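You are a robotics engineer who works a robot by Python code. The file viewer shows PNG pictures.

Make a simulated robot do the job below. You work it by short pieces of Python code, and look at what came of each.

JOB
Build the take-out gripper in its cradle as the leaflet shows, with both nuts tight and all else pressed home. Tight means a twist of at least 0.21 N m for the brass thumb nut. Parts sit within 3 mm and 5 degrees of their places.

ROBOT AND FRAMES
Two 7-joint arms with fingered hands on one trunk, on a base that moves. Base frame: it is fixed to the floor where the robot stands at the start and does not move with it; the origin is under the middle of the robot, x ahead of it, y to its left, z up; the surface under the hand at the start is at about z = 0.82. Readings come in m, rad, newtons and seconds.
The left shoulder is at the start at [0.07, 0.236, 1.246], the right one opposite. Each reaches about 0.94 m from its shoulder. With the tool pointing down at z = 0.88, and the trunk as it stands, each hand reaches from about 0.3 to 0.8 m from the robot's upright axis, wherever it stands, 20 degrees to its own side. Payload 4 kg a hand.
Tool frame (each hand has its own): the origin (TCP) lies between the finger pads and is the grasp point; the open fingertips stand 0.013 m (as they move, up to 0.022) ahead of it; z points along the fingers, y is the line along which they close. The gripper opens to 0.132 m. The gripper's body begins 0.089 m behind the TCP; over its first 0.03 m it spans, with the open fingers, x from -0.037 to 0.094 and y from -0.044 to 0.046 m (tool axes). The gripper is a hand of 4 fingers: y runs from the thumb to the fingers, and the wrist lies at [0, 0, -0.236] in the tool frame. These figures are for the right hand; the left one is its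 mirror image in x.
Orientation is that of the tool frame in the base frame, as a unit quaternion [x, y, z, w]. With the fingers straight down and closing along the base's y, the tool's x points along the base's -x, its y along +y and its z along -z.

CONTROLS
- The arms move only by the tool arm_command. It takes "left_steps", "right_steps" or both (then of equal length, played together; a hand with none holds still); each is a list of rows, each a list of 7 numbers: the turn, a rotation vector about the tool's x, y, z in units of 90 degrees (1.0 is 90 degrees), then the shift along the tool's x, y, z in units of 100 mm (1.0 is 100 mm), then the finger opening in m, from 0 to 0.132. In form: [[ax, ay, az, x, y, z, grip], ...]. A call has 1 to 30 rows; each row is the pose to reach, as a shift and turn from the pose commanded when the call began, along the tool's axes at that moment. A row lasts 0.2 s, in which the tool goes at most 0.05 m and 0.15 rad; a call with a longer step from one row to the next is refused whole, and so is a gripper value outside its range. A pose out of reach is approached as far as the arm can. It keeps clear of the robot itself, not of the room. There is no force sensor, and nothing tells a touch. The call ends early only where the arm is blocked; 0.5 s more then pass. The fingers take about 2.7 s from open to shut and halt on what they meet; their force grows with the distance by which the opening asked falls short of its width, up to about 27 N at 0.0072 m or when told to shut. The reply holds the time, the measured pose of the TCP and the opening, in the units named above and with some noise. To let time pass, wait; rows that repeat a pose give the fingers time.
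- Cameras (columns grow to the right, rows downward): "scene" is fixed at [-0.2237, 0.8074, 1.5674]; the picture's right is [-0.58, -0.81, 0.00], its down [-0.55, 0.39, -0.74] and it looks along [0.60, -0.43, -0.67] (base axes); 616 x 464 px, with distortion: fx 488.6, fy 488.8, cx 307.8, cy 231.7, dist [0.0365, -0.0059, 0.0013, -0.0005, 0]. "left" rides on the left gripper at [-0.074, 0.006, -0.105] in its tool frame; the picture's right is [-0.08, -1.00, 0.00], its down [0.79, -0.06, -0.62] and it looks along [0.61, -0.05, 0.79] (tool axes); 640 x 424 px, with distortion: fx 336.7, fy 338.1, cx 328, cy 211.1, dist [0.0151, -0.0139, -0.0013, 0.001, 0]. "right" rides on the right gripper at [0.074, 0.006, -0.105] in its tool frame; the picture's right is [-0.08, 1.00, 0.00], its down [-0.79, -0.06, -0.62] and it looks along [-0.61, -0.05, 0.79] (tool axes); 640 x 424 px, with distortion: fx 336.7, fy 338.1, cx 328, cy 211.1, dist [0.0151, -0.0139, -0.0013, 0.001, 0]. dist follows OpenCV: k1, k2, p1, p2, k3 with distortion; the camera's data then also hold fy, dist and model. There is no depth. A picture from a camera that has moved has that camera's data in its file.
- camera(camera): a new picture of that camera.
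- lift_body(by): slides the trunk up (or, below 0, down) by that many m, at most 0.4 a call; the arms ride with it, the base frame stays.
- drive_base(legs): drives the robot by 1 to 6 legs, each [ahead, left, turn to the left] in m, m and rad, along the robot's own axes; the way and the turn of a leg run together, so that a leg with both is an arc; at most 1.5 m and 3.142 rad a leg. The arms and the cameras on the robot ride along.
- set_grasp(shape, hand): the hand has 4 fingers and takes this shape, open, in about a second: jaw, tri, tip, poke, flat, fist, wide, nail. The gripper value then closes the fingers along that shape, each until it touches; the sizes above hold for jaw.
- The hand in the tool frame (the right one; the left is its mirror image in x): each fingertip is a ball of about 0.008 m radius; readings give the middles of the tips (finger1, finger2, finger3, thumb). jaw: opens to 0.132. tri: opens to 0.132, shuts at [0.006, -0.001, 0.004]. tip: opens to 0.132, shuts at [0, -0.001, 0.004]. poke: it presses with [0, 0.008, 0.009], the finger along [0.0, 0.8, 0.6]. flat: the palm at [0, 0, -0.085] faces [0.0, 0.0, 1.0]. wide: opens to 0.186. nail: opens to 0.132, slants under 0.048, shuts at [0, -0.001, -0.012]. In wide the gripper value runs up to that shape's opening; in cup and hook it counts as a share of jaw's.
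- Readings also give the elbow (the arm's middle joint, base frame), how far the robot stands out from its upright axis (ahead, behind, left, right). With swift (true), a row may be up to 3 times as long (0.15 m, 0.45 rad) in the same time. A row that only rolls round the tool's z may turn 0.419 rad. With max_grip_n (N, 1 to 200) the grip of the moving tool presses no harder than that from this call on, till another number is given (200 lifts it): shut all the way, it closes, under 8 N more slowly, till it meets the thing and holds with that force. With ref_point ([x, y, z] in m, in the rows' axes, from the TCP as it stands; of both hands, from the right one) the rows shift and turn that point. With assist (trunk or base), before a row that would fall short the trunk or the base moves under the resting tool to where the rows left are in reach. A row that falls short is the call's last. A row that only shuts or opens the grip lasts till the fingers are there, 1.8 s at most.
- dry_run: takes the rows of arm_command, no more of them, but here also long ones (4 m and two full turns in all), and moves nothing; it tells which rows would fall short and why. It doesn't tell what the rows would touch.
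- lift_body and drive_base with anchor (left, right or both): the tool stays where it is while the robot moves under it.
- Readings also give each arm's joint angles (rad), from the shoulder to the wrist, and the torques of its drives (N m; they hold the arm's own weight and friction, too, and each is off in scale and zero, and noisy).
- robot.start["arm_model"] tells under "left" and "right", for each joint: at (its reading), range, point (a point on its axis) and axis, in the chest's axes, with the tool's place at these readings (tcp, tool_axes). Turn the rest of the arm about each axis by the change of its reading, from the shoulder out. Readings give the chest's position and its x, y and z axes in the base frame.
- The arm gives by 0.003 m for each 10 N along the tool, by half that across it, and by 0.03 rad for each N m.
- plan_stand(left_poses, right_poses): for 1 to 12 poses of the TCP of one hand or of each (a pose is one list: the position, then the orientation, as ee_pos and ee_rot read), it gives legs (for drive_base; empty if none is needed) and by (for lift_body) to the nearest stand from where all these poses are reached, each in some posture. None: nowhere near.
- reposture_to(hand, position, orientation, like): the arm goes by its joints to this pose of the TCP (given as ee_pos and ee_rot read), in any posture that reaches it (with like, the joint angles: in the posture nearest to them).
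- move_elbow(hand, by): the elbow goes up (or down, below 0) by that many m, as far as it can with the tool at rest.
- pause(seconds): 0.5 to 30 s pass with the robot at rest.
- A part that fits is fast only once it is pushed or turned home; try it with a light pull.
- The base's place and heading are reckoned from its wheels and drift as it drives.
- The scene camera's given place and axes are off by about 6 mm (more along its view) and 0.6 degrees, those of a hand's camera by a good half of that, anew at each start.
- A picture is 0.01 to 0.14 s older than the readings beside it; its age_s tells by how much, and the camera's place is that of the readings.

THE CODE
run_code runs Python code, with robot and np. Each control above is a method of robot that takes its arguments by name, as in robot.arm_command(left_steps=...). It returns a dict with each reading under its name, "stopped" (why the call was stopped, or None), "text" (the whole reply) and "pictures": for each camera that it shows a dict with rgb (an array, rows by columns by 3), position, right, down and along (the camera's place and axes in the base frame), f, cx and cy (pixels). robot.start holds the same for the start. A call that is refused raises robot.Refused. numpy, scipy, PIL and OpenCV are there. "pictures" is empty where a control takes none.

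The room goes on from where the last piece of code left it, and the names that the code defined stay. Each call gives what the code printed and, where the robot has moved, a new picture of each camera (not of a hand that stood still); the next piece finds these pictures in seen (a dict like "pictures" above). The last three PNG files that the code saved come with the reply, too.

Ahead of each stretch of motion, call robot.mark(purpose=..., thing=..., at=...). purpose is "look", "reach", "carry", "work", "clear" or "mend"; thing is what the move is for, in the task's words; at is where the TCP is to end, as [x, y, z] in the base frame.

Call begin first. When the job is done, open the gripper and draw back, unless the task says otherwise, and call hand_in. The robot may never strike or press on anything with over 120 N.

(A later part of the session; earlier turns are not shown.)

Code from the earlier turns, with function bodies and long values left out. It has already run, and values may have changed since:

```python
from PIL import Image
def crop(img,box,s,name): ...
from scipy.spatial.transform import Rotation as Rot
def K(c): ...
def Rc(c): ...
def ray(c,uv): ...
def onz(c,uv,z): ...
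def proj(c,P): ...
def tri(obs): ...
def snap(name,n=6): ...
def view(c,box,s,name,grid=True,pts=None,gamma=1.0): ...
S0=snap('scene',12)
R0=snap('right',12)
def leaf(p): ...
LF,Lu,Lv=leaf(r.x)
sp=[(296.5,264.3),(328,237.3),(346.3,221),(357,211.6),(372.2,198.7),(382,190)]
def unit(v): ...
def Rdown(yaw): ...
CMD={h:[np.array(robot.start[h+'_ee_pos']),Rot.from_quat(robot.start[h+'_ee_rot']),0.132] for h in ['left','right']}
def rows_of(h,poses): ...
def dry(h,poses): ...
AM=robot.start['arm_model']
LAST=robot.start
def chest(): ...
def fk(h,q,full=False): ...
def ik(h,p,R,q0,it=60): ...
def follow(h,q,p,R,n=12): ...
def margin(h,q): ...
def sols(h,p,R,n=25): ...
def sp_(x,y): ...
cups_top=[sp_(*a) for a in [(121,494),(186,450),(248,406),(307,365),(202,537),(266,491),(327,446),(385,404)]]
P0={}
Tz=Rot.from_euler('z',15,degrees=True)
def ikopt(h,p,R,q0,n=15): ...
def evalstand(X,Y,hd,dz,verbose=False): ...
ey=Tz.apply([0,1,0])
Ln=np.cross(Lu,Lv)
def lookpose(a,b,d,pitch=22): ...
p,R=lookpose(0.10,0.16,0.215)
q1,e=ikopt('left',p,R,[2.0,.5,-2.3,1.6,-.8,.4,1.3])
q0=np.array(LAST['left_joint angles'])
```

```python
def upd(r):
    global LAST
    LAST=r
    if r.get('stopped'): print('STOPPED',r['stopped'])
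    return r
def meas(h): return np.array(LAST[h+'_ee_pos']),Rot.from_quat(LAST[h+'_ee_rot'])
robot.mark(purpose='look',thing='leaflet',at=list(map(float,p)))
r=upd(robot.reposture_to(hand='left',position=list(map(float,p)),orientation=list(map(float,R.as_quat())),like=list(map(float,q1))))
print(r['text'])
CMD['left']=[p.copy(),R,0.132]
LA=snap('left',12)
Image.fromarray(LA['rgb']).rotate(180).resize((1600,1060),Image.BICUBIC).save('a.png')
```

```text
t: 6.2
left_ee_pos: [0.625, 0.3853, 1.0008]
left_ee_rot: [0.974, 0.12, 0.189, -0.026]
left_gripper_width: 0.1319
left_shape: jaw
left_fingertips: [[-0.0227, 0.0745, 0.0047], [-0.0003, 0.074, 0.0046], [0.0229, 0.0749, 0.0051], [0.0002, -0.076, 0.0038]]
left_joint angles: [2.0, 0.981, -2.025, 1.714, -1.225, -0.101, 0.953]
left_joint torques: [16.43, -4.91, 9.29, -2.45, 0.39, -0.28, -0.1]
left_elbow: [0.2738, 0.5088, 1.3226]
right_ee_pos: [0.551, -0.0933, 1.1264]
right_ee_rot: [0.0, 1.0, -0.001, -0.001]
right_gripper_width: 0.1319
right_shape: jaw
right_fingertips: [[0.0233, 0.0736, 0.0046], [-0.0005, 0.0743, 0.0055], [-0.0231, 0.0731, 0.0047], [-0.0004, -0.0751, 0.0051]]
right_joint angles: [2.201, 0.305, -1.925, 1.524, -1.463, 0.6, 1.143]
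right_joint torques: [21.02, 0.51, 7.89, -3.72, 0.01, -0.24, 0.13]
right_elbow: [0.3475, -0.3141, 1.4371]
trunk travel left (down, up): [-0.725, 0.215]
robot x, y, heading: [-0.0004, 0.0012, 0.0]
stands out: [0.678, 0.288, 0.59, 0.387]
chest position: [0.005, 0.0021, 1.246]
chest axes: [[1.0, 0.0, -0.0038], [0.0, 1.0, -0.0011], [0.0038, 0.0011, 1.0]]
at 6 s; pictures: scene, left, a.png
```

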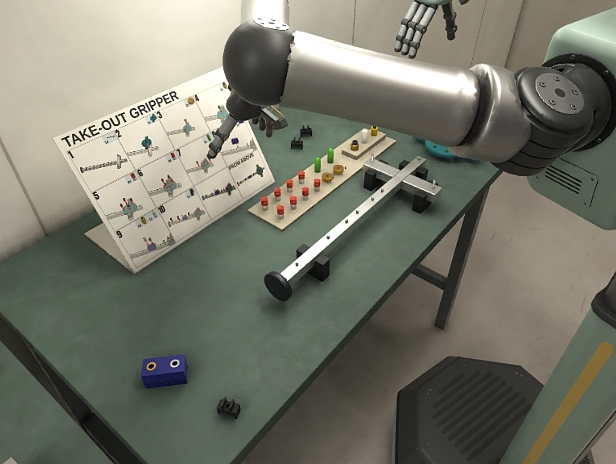

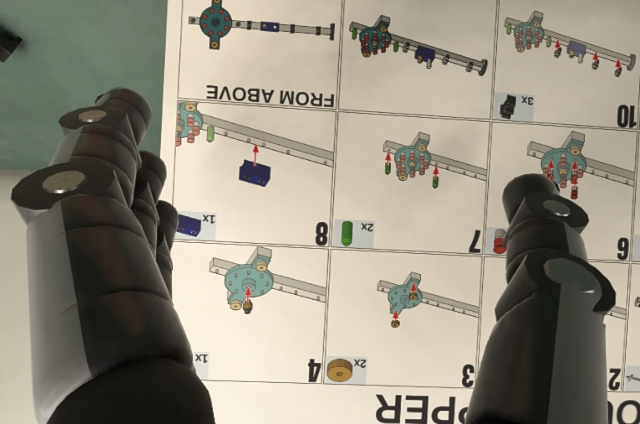

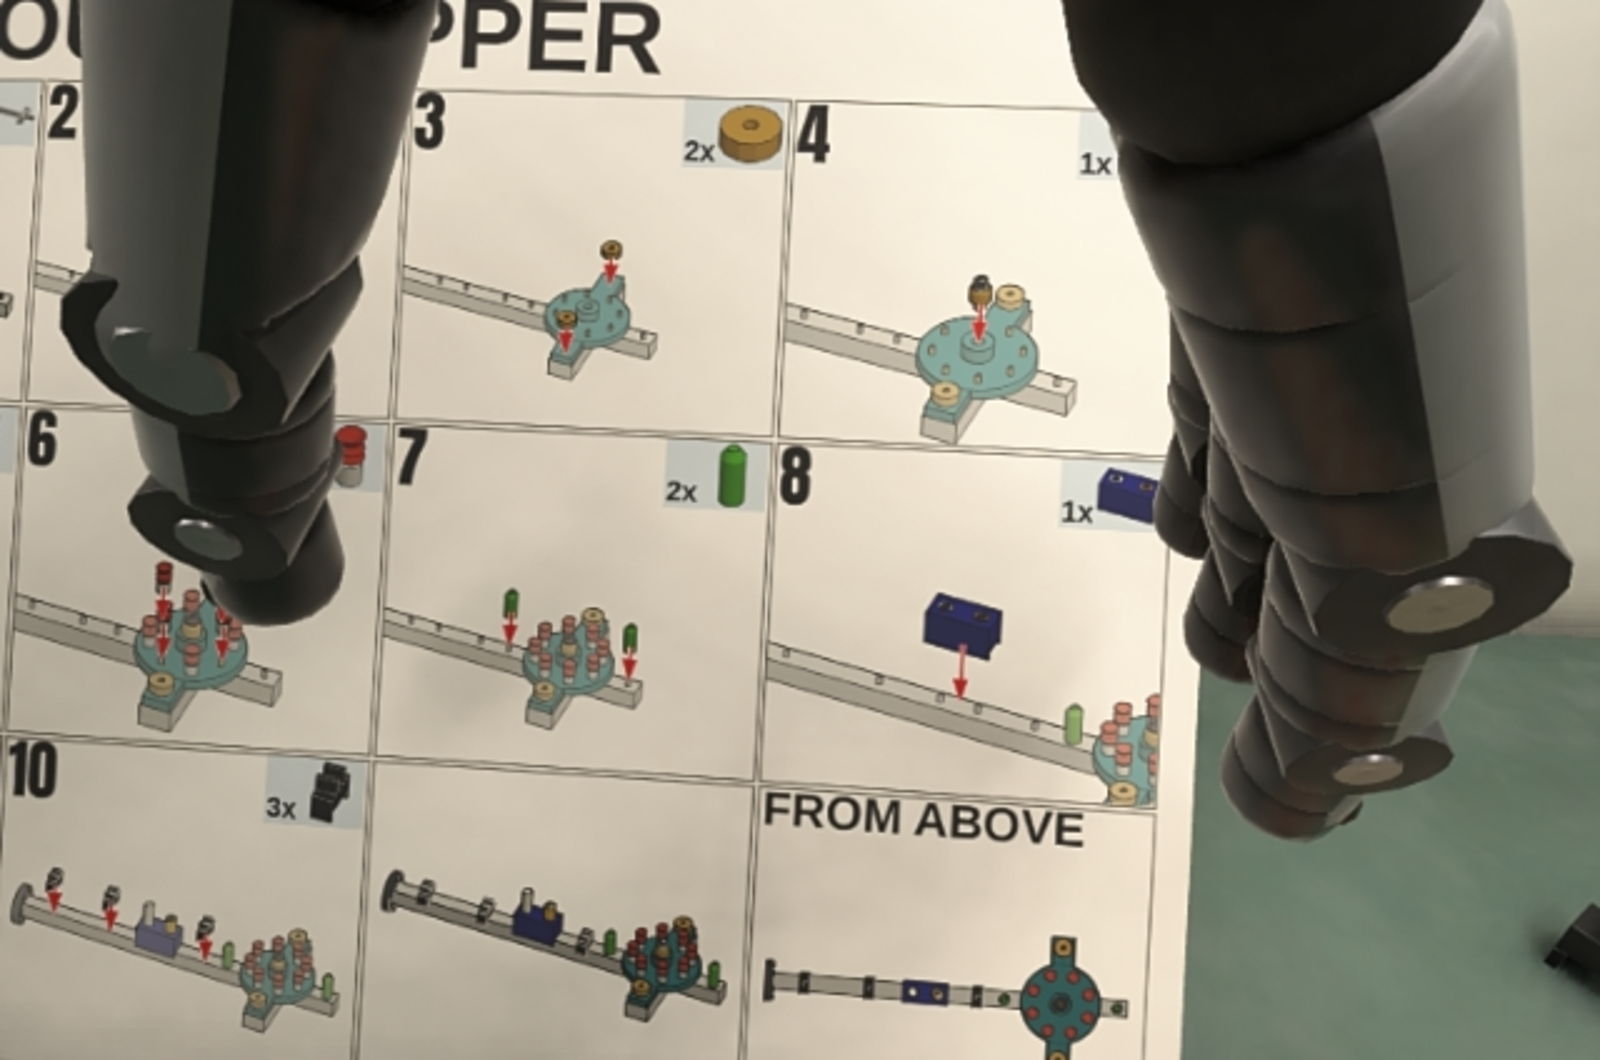

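```python
LA=snap('left',25)
im=np.ascontiguousarray(LA['rgb'][::-1,::-1])
view(im,(305,90,470,320),6,'a.png',grid=False,gamma=.8)
view(im,(0,290,320,424),5,'b.png',grid=False,gamma=.8)
view(im,(290,330,470,424),8,'c.png',grid=False,gamma=.8)
```

```text
at 6 s; pictures: a.png, b.png, c.png
```

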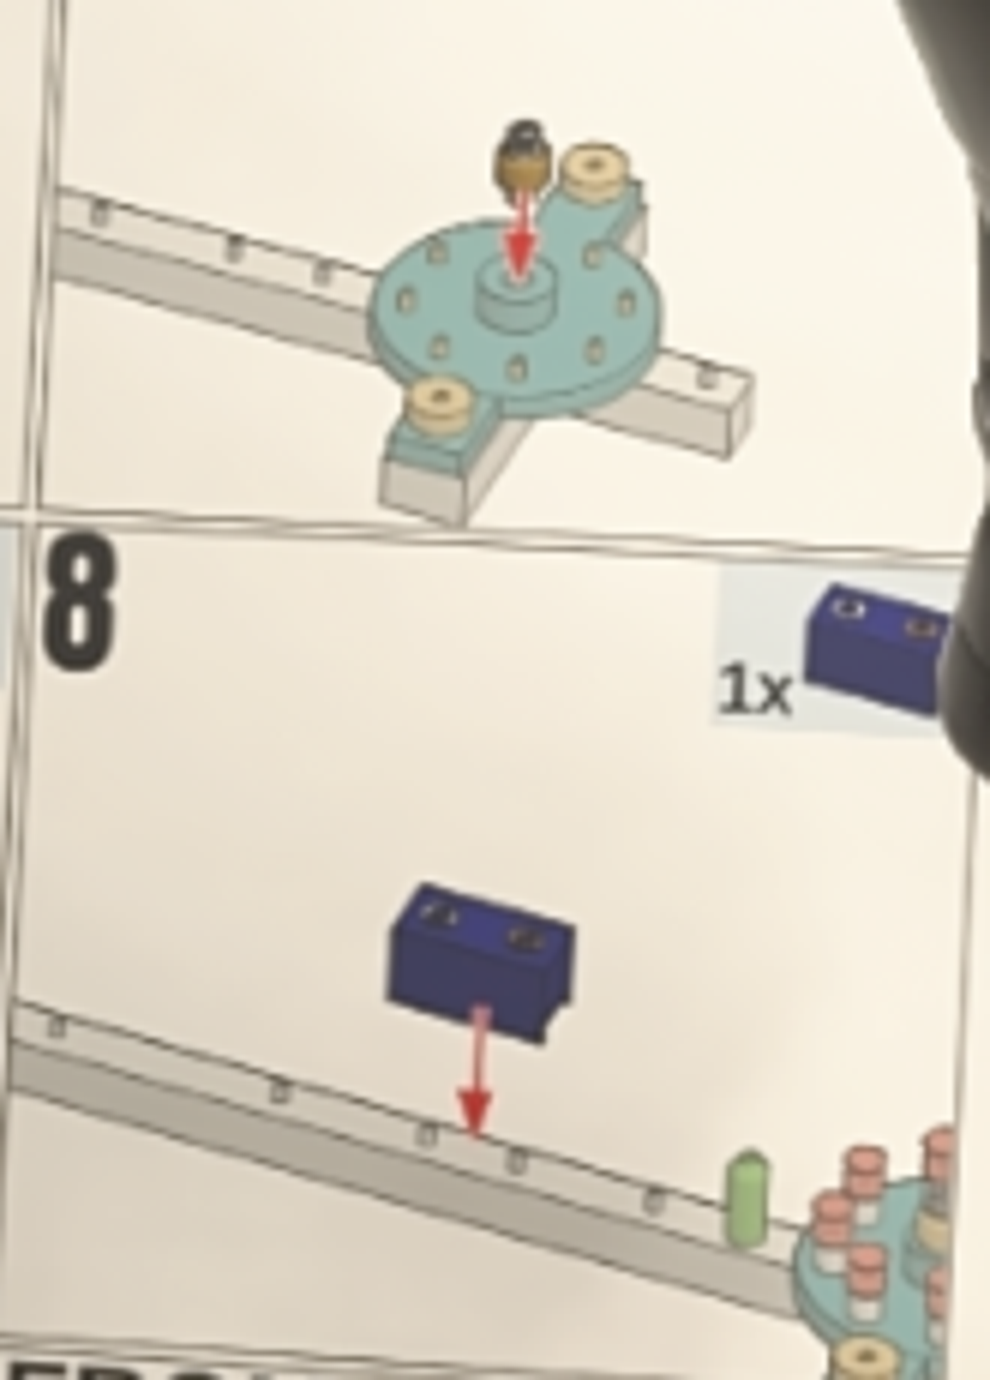

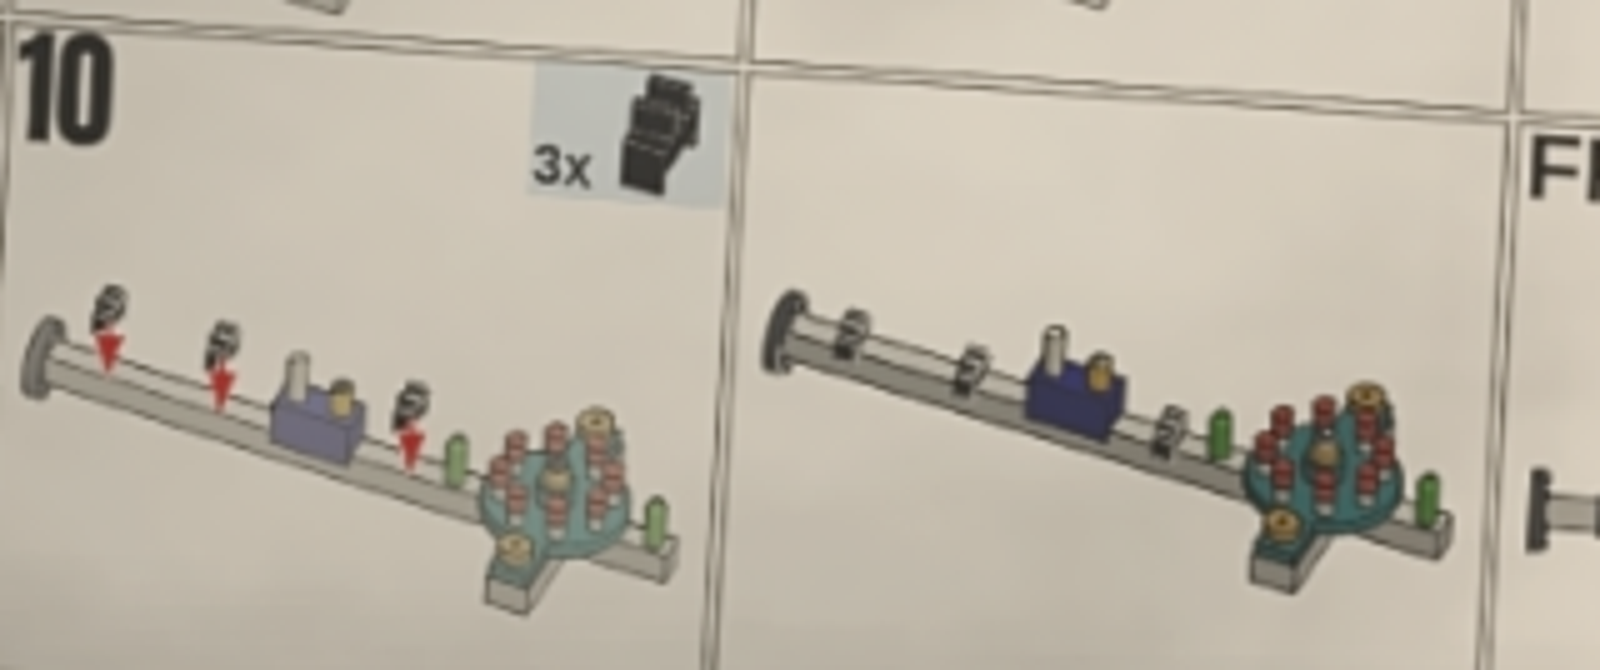

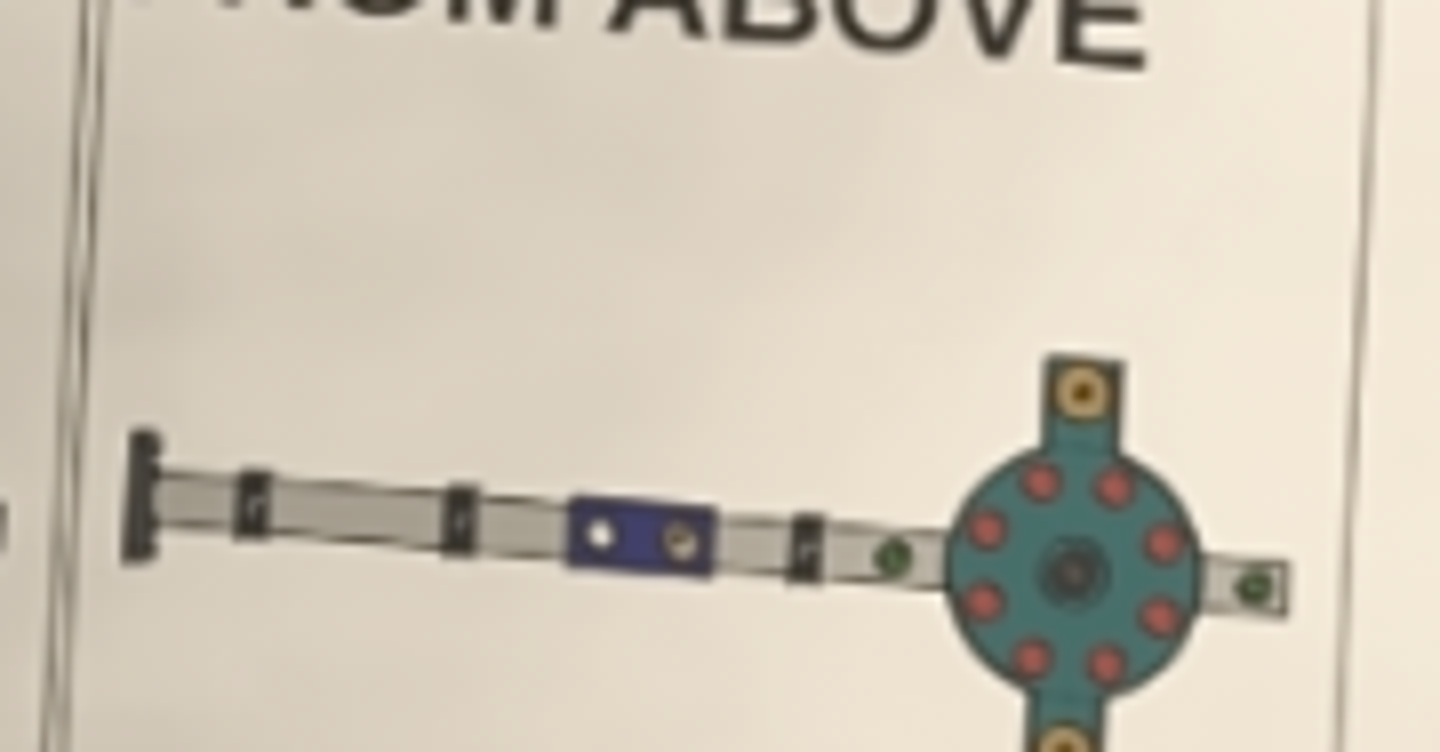

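```python
robot.mark(purpose='look',thing='leaflet',at=[0.54,0.57,1.0])
r=upd(robot.drive_base(legs=[[-0.0145,0.109,0.131]]))
print(r['text'])
LB=snap('left',20);RB=snap('right',10)
Image.fromarray(LB['rgb']).rotate(180).resize((1600,1060),Image.BICUBIC).save('a.png')
```

```text
t: 8.0
left_ee_pos: [0.5437, 0.575, 1.0006]
left_ee_rot: [0.964, 0.187, 0.186, -0.039]
left_gripper_width: 0.1319
left_shape: jaw
left_fingertips: [[-0.0227, 0.0745, 0.0047], [-0.0003, 0.074, 0.0046], [0.0229, 0.0749, 0.0051], [0.0002, -0.076, 0.0038]]
left_joint angles: [2.0, 0.981, -2.025, 1.714, -1.225, -0.101, 0.951]
left_joint torques: [16.47, -4.36, 9.57, -1.69, 0.38, -0.31, -0.03]
left_elbow: [0.1788, 0.6479, 1.3241]
right_ee_pos: [0.5369, 0.0899, 1.1282]
right_ee_rot: [-0.068, 0.998, 0.0, -0.001]
right_gripper_width: 0.1319
right_shape: jaw
right_fingertips: [[0.0233, 0.0736, 0.0046], [-0.0005, 0.0743, 0.0055], [-0.0231, 0.0731, 0.0047], [-0.0004, -0.0751, 0.0051]]
right_joint angles: [2.201, 0.307, -1.927, 1.524, -1.463, 0.6, 1.141]
right_joint torques: [20.47, 0.42, 8.26, -2.99, 0.04, -0.32, 0.07]
right_elbow: [0.3673, -0.155, 1.4369]
trunk travel left (down, up): [-0.725, 0.215]
robot x, y, heading: [-0.0223, 0.1052, 0.134]
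stands out: [0.677, 0.288, 0.591, 0.387]
chest position: [-0.0173, 0.1096, 1.2461]
chest axes: [[0.9906, 0.1369, -0.0037], [-0.1369, 0.9906, -0.0017], [0.0034, 0.0021, 1.0]]
at 8 s; pictures: scene, right, left, a.png
```

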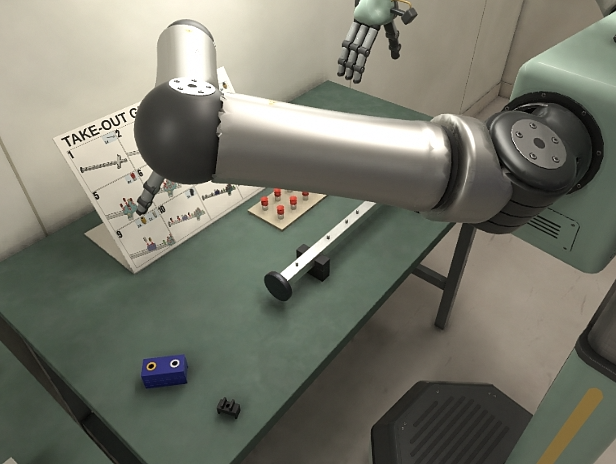

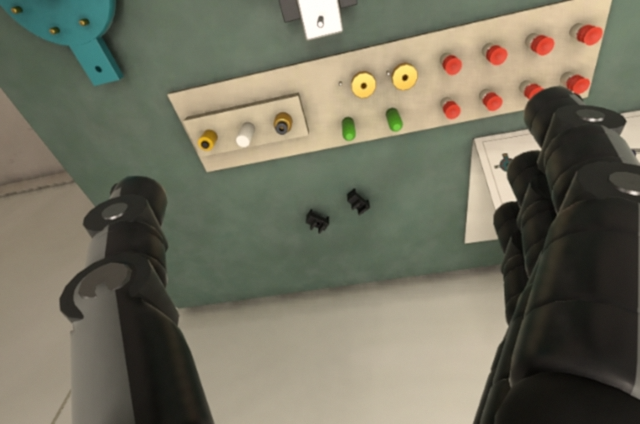

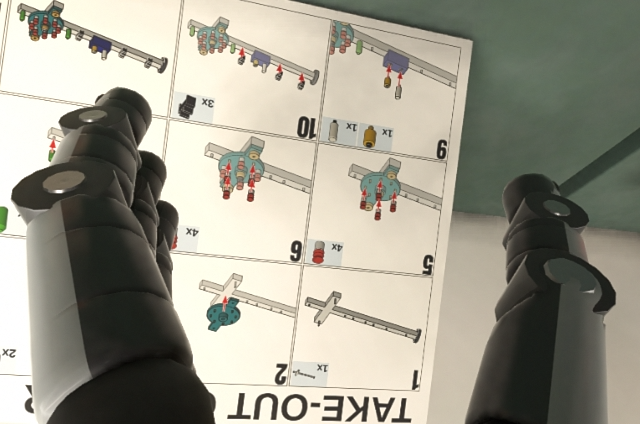

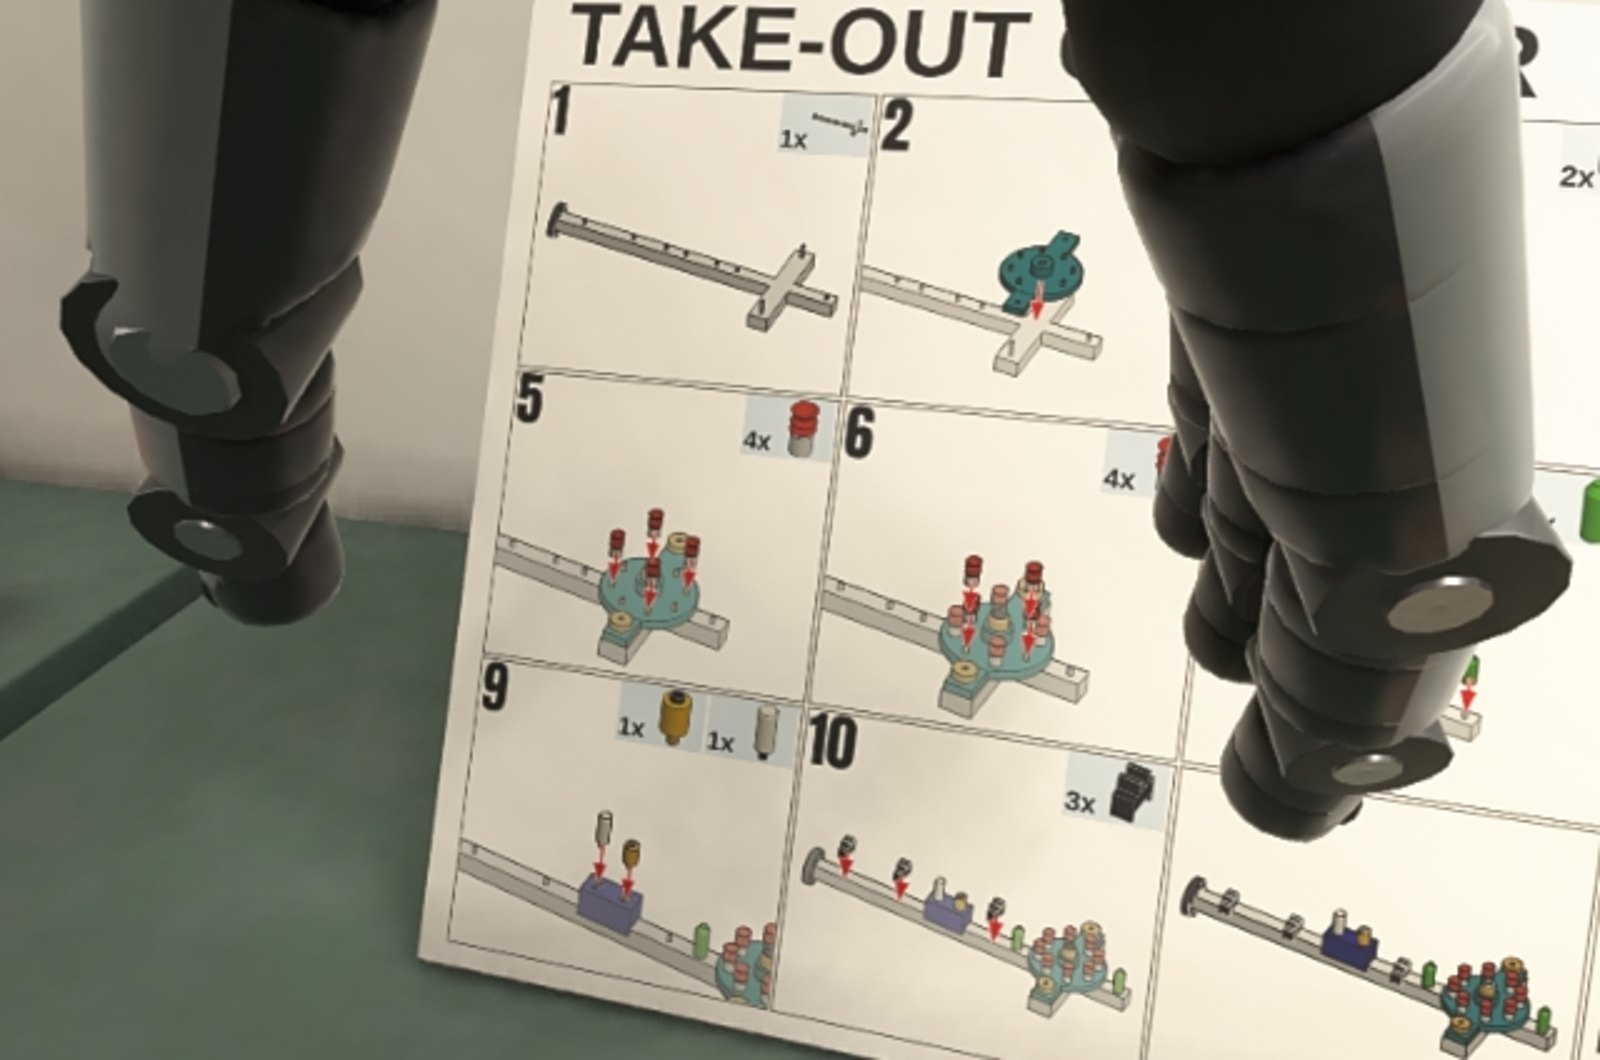

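```python
robot.mark(purpose='reach',thing='teal disc (step to the working stand)',at=[0.50,0.27,1.128])
r=upd(robot.drive_base(legs=[[-0.0105,0.112,0.127]]))
print(r['text'])
LC=snap('left',8);RC=snap('right',12)
view(RC,(0,0,640,240),2.5,'a.png')
```

```text
t: 9.8
left_ee_pos: [0.4445, 0.7534, 1.0002]
left_ee_rot: [0.949, 0.25, 0.183, -0.051]
left_gripper_width: 0.1319
left_shape: jaw
left_fingertips: [[-0.0227, 0.0745, 0.0047], [-0.0003, 0.074, 0.0046], [0.0229, 0.0749, 0.0051], [0.0002, -0.076, 0.0038]]
left_joint angles: [2.0, 0.981, -2.025, 1.714, -1.225, -0.101, 0.951]
left_joint torques: [16.74, -4.51, 9.7, -1.87, 0.32, -0.32, -0.04]
left_elbow: [0.0727, 0.7783, 1.3249]
right_ee_pos: [0.5018, 0.272, 1.1272]
right_ee_rot: [-0.136, 0.991, -0.001, -0.002]
right_gripper_width: 0.1319
right_shape: jaw
right_fingertips: [[0.0233, 0.0736, 0.0046], [-0.0005, 0.0743, 0.0055], [-0.0231, 0.0731, 0.0047], [-0.0004, -0.0751, 0.0051]]
right_joint angles: [2.201, 0.307, -1.927, 1.524, -1.463, 0.6, 1.141]
right_joint torques: [20.6, 0.15, 7.34, -3.39, 0.04, -0.32, 0.19]
right_elbow: [0.3682, 0.0079, 1.4369]
trunk travel left (down, up): [-0.725, 0.215]
robot x, y, heading: [-0.0544, 0.2124, 0.273]
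stands out: [0.677, 0.288, 0.591, 0.387]
chest position: [-0.0512, 0.2172, 1.2453]
chest axes: [[0.9634, 0.2682, -0.0036], [-0.2682, 0.9634, -0.0018], [0.003, 0.0027, 1.0]]
at 10 s; pictures: scene, right, left, a.png
```

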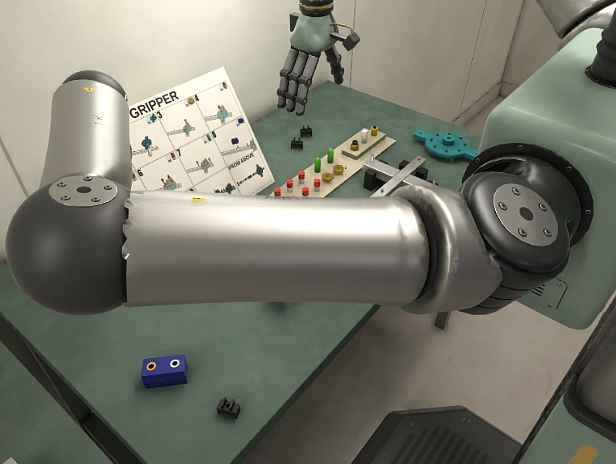

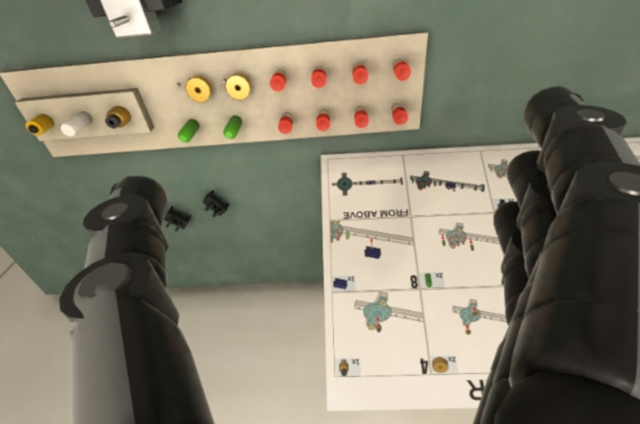

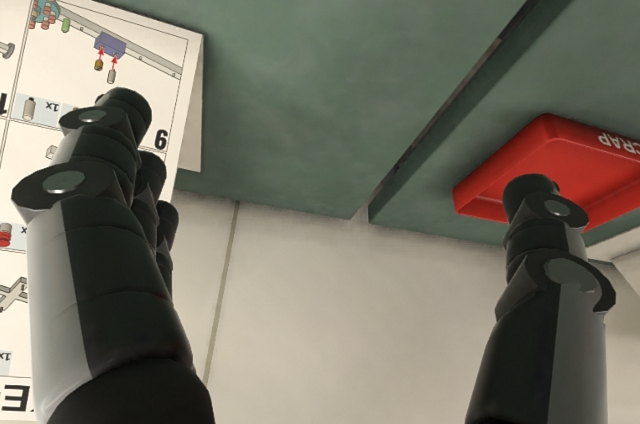

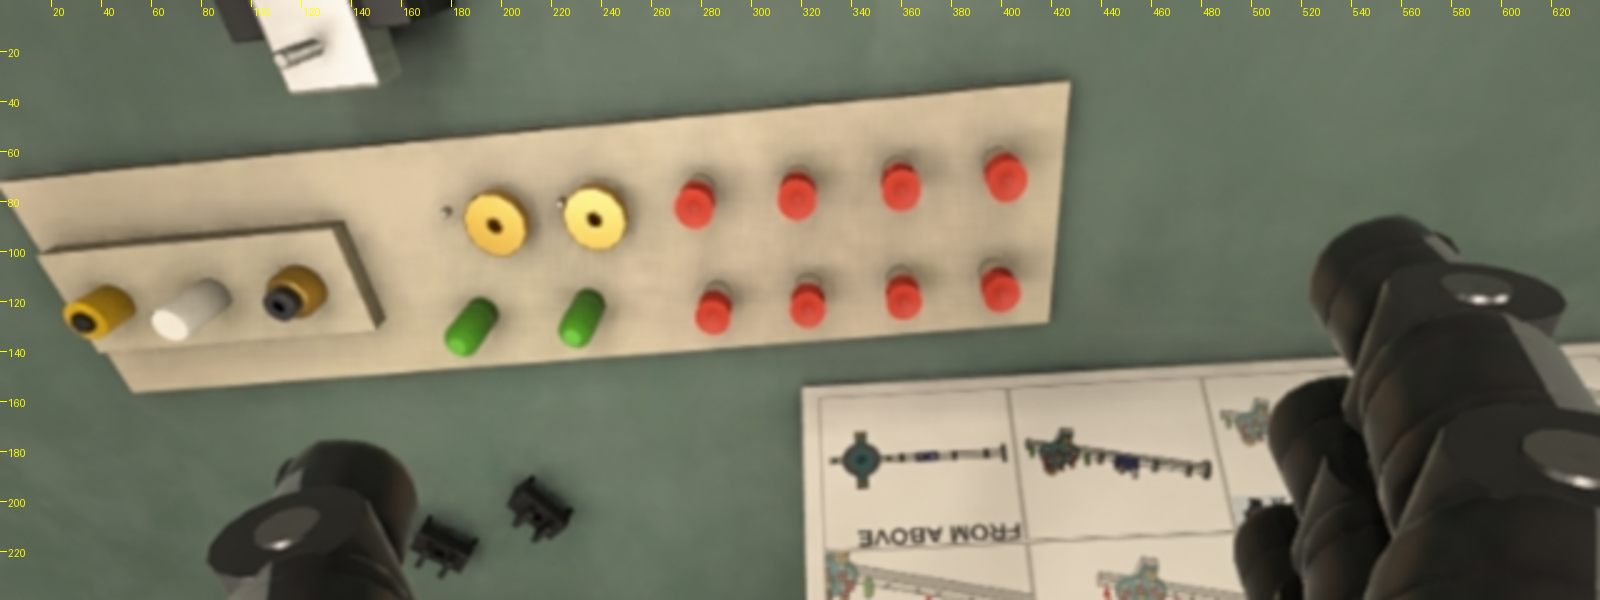

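```python
def W(X,Y=None,z=None): return Tz.apply(np.array(X,float) if Y is None else np.array([X,Y,z],float))
def Tb(p): return Tz.inv().apply(p)
for n,a,b,c in [('nut1',(588.7,36.5),(404,75.5),(237,86.5)),('nut2',(541.3,51.5),(363,85),(197,89)),('white',(415,127),(243.5,141.5),(67.3,129.5)),('b1',(453,109),(283,127.5),(112.3,121)),('b2',(370,136.5),(205,145),(33,128))]:
    P,e=tri([(R0,a),(RB,b),(RC,c)]); print(n,Tb(P),e,Tb(P0[n]),Tb(onz(RC,c,P0[n][2])))
from scipy.ndimage import uniform_filter1d
def RT(yaw,tx=0,ty=0):
    # yaw in table frame; tx,ty: fingers lean toward table +X,+Y (deg)
    return Tz*Rot.from_rotvec(np.radians([ty,-tx,0]))*Rdown(yaw)
def toS(p,R,yref=0):
    M=(Tz.inv()*R); z=M.apply([0,0,1]); ax=np.cross([0,0,-1],z); s=np.linalg.norm(ax)
    rv=ax/s*np.arctan2(s,-z[2]) if s>1e-9 else np.zeros(3)
    Y=Rot.from_rotvec(rv).inv()*M*Rot.from_quat([0,1,0,0]).inv()
    yaw=np.degrees(Y.as_rotvec()[2]); yaw+=360*np.round((yref-yaw)/360)
    return np.r_[Tb(p),yaw,-np.degrees(rv[1]),np.degrees(rv[0])]
ST={}
for h,yr in [('left',180),('right',0)]:
    ST[h]=np.r_[toS(*meas(h),yr),0.132]; print(h,ST[h])
def MS(h): return toS(*meas(h),ST[h][3])
def plan(h,wps,sm=0.4):
    # wps: dicts with X,Y,z,yaw,tx,ty,g (missing = keep) and v (m/s), w (deg/s), T (least time)
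    keys=['X','Y','z','yaw','tx','ty','g'];cur=ST[h].copy();ts=[0];S=[cur.copy()]
    for w in wps:
        n=cur.copy()
        if 'p' in w: n[:3]=w['p']
        for i,k in enumerate(keys):
            if k in w: n[i]=w[k]
            if 'd'+k in w: n[i]+=w['d'+k]
        T=max(np.linalg.norm(n[:3]-cur[:3])/w.get('v',0.22),np.linalg.norm(n[3:6]-cur[3:6])/w.get('w',41),abs(n[6]-cur[6])/0.05*w.get('gw',1),w.get('T',0.01))
        ts.append(ts[-1]+T);S.append(n);cur=n
    S=np.array(S);N=int(np.ceil((ts[-1]+sm)/0.2-1e-6));sc=(N*0.2-sm)/ts[-1];ts=np.array(ts)*sc
    out=[]
    for k in range(1,N+1):
        tt=k*0.2-np.linspace(0,sm,21)
        out.append([np.interp(tt,ts,S[:,i]).mean() for i in range(7)])
    out[-1]=cur
    return np.array(out)
def mkrows(h,S,s0=None):
    s0=ST[h] if s0 is None else s0;p0=W(s0[:3]);R0_=RT(*s0[3:6]);rows=[]
    for s in S:
        rv=(R0_.inv()*RT(*s[3:6])).as_rotvec()
        rows.append([float(x) for x in np.r_[rv/(np.pi/2),R0_.inv().apply(W(s[:3])-p0)/0.1,np.clip(s[6],0,0.132)]])
    return rows
LOG=[]
def run(h,S,quiet=False,**kw):
    for i in range(0,len(S),30):
        r=upd(robot.arm_command(**{h+'_steps':mkrows(h,S[i:i+30])},**kw))
        ST[h]=np.array(S[i:i+30][-1]).copy();m=MS(h)
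        LOG.append((h,r['t'],ST[h].copy(),m,r[h+'_gripper_width'],np.array(r[h+'_joint torques']),np.array(r[h+'_joint angles'])))
        if r.get('stopped'): print(r['text']); raise RuntimeError('stopped')
    if not quiet: print('t',r['t'],'meas',m.round(4),'err mm',((m-ST[h][:6])[:3]*1e3).round(1),'deg',(m-ST[h][:6])[3:].round(2),'w',r[h+'_gripper_width'],'q',np.round(r[h+'_joint angles'],2))
    return r
def go(h,wps,purpose=None,thing=None,sm=0.4,**kw):
    S=plan(h,wps,sm)
    if purpose: robot.mark(purpose=purpose,thing=thing,at=[float(x) for x in W(S[-1][:3])])
    return run(h,S,**kw)
def chk(h,wps,sm=0.4):
    S=plan(h,wps,sm);print(len(S),'rows')
    if len(S)>30: S=S[np.linspace(0,len(S)-1,30).round().astype(int)]
    print(robot.dry_run(**{h+'_steps':mkrows(h,S)})['text'])
chk('right',[dict(p=[0.44,0.05,1.04],yaw=-90),dict(p=[0.433,-0.20,0.99]),dict(p=[0.433,-0.31,0.92]),dict(z=0.85),dict(z=0.92),dict(Y=-0.07),dict(z=0.88)])
```

```text
nut1 [0.5997 0.0236 0.8402] [array([-0.5, -1. ]), array([0.8, 1.8]), array([-0.5, -0.8])] [0.5982 0.0232 0.8393] [0.6009 0.0236 0.8393]
nut2 [ 0.5996 -0.0229  0.8404] [array([-0.4, -0.1]), array([0.7, 0.8]), array([-0.4, -0.6])] [ 0.5976 -0.0227  0.8383] [ 0.6009 -0.0235  0.8383]
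white [ 0.6234 -0.1693  0.8744] [array([0.2, 0.9]), array([-0. ,  0.1]), array([-0.1, -1. ])] [ 0.6191 -0.17    0.8752] [ 0.6243 -0.1692  0.8752]
b1 [ 0.6225 -0.1232  0.8604] [array([ 0.2, -0. ]), array([-0.2,  0.9]), array([ 0.1, -0.9])] [ 0.6186 -0.1249  0.8631] [ 0.6225 -0.1219  0.8631]
b2 [ 0.6242 -0.2208  0.8613] [array([-0.1,  1. ]), array([ 0.5, -0.1]), array([-0.5, -0.9])] [ 0.6192 -0.221   0.863 ] [ 0.6246 -0.2192  0.863 ]
left [  0.6243   0.6127   1.0002 194.5168  21.1317   5.7933   0.132 ]
right [ 0.5551  0.1329  1.1272  0.6284 -0.2416 -0.085   0.132 ]
32 rows
every row is in reach
right fingertips at the last pose, as now bent (base frame): [[0.502, 0.084, 0.875], [0.508, 0.062, 0.875], [0.514, 0.039, 0.875], [0.364, 0.023, 0.876]]
at 10 s; pictures: scene
```

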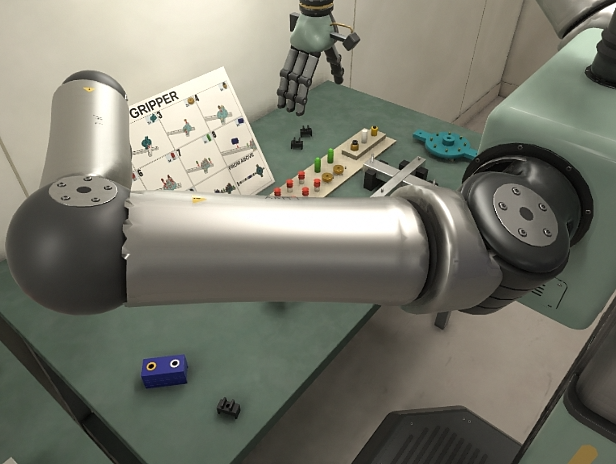

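```python
robot.mark(purpose='reach',thing='teal disc',at=[float(x) for x in W(0.433,-0.311,0.85)])
r=upd(robot.set_grasp(shape='tip',hand='right'));print(r['right_fingertips'],r['right_gripper_width'])
r=go('right',[dict(p=[0.44,-0.02,0.99],yaw=-90,tx=0,ty=0,g=0.09)],'reach','teal disc')
print(r['right_fingertips'])
V={'RC':RC}
V['d1']=snap('right',10)
view(V['d1'],(0,0,640,424),2.5,'a.png')
```

```text
[[0.0241, 0.1026, -0.0109], [-0.0005, 0.0743, 0.0055], [-0.0232, 0.1021, -0.011], [0.0004, -0.0758, 0.004]] 0.132
t 14.1 meas [  0.4397  -0.0203   0.9883 -90.2071  -0.0696   0.0911] err mm [-0.3 -0.3 -1.7] deg [-0.21 -0.07  0.09] w 0.0893 q [ 2.15  0.87 -2.1   2.2  -1.3   0.25  2.85]
[[0.0232, 0.1019, -0.0126], [0.0, 0.0525, 0.0056], [-0.023, 0.102, -0.0119], [0.0002, -0.0541, 0.0032]]
at 14 s; pictures: scene, right, a.png
```

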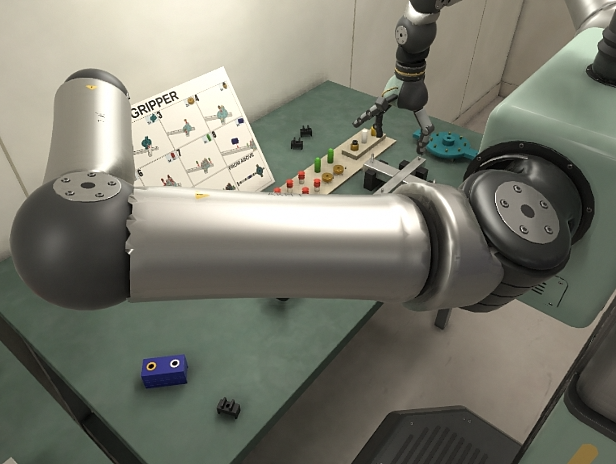

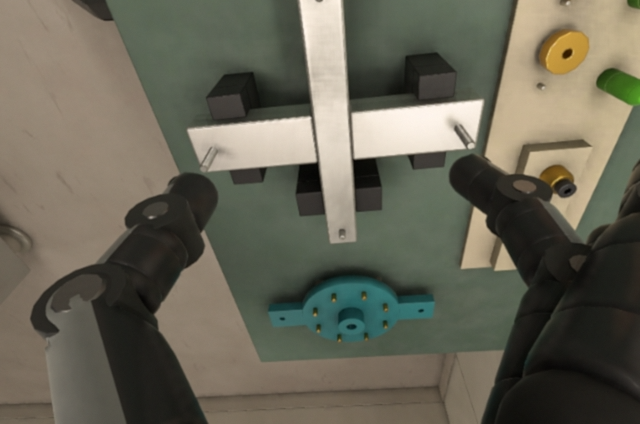

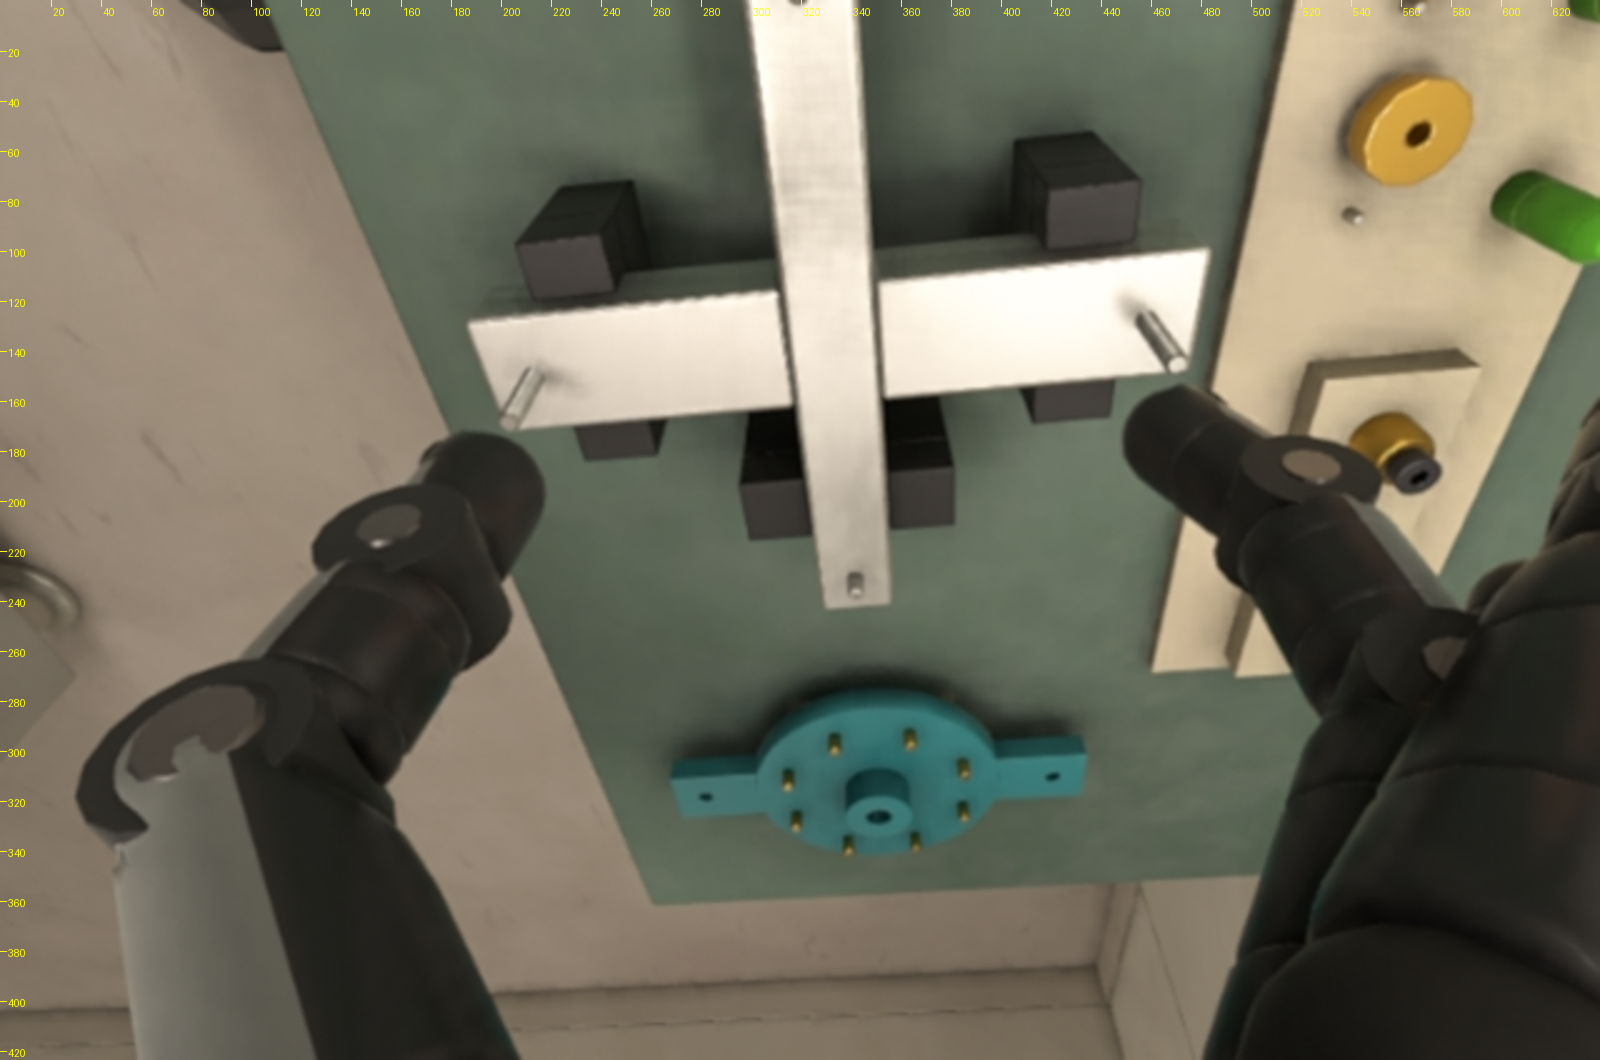

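```python
print(Tb(onz(V['d1'],(350.3,326),0.853)),Tb(onz(V['d1'],(281.7,317.7),0.838)),Tb(onz(V['d1'],(420,309.5),0.838)))
r=go('right',[dict(p=[0.436,-0.31,0.905],g=0.05)],'reach','teal disc')
print(r['right_fingertips'])
V['d2']=snap('right',10)
view(V['d2'],(0,0,640,424),2.5,'a.png')
```

```text
[ 0.4439 -0.3139  0.853 ] [ 0.3574 -0.3117  0.838 ] [ 0.5314 -0.3084  0.838 ]
t 17.2 meas [  0.4344  -0.3122   0.9048 -90.2071   0.0911   0.0696] err mm [-1.6 -2.2 -0.2] deg [-0.21  0.09  0.07] w 0.0506 q [ 2.13  1.41 -2.3   1.72 -1.38  0.06  1.86]
[[0.0225, 0.1015, -0.0107], [-0.0001, 0.0335, 0.0041], [-0.0237, 0.1005, -0.0104], [-0.0003, -0.0354, 0.0027]]
at 17 s; pictures: scene, right, a.png
```

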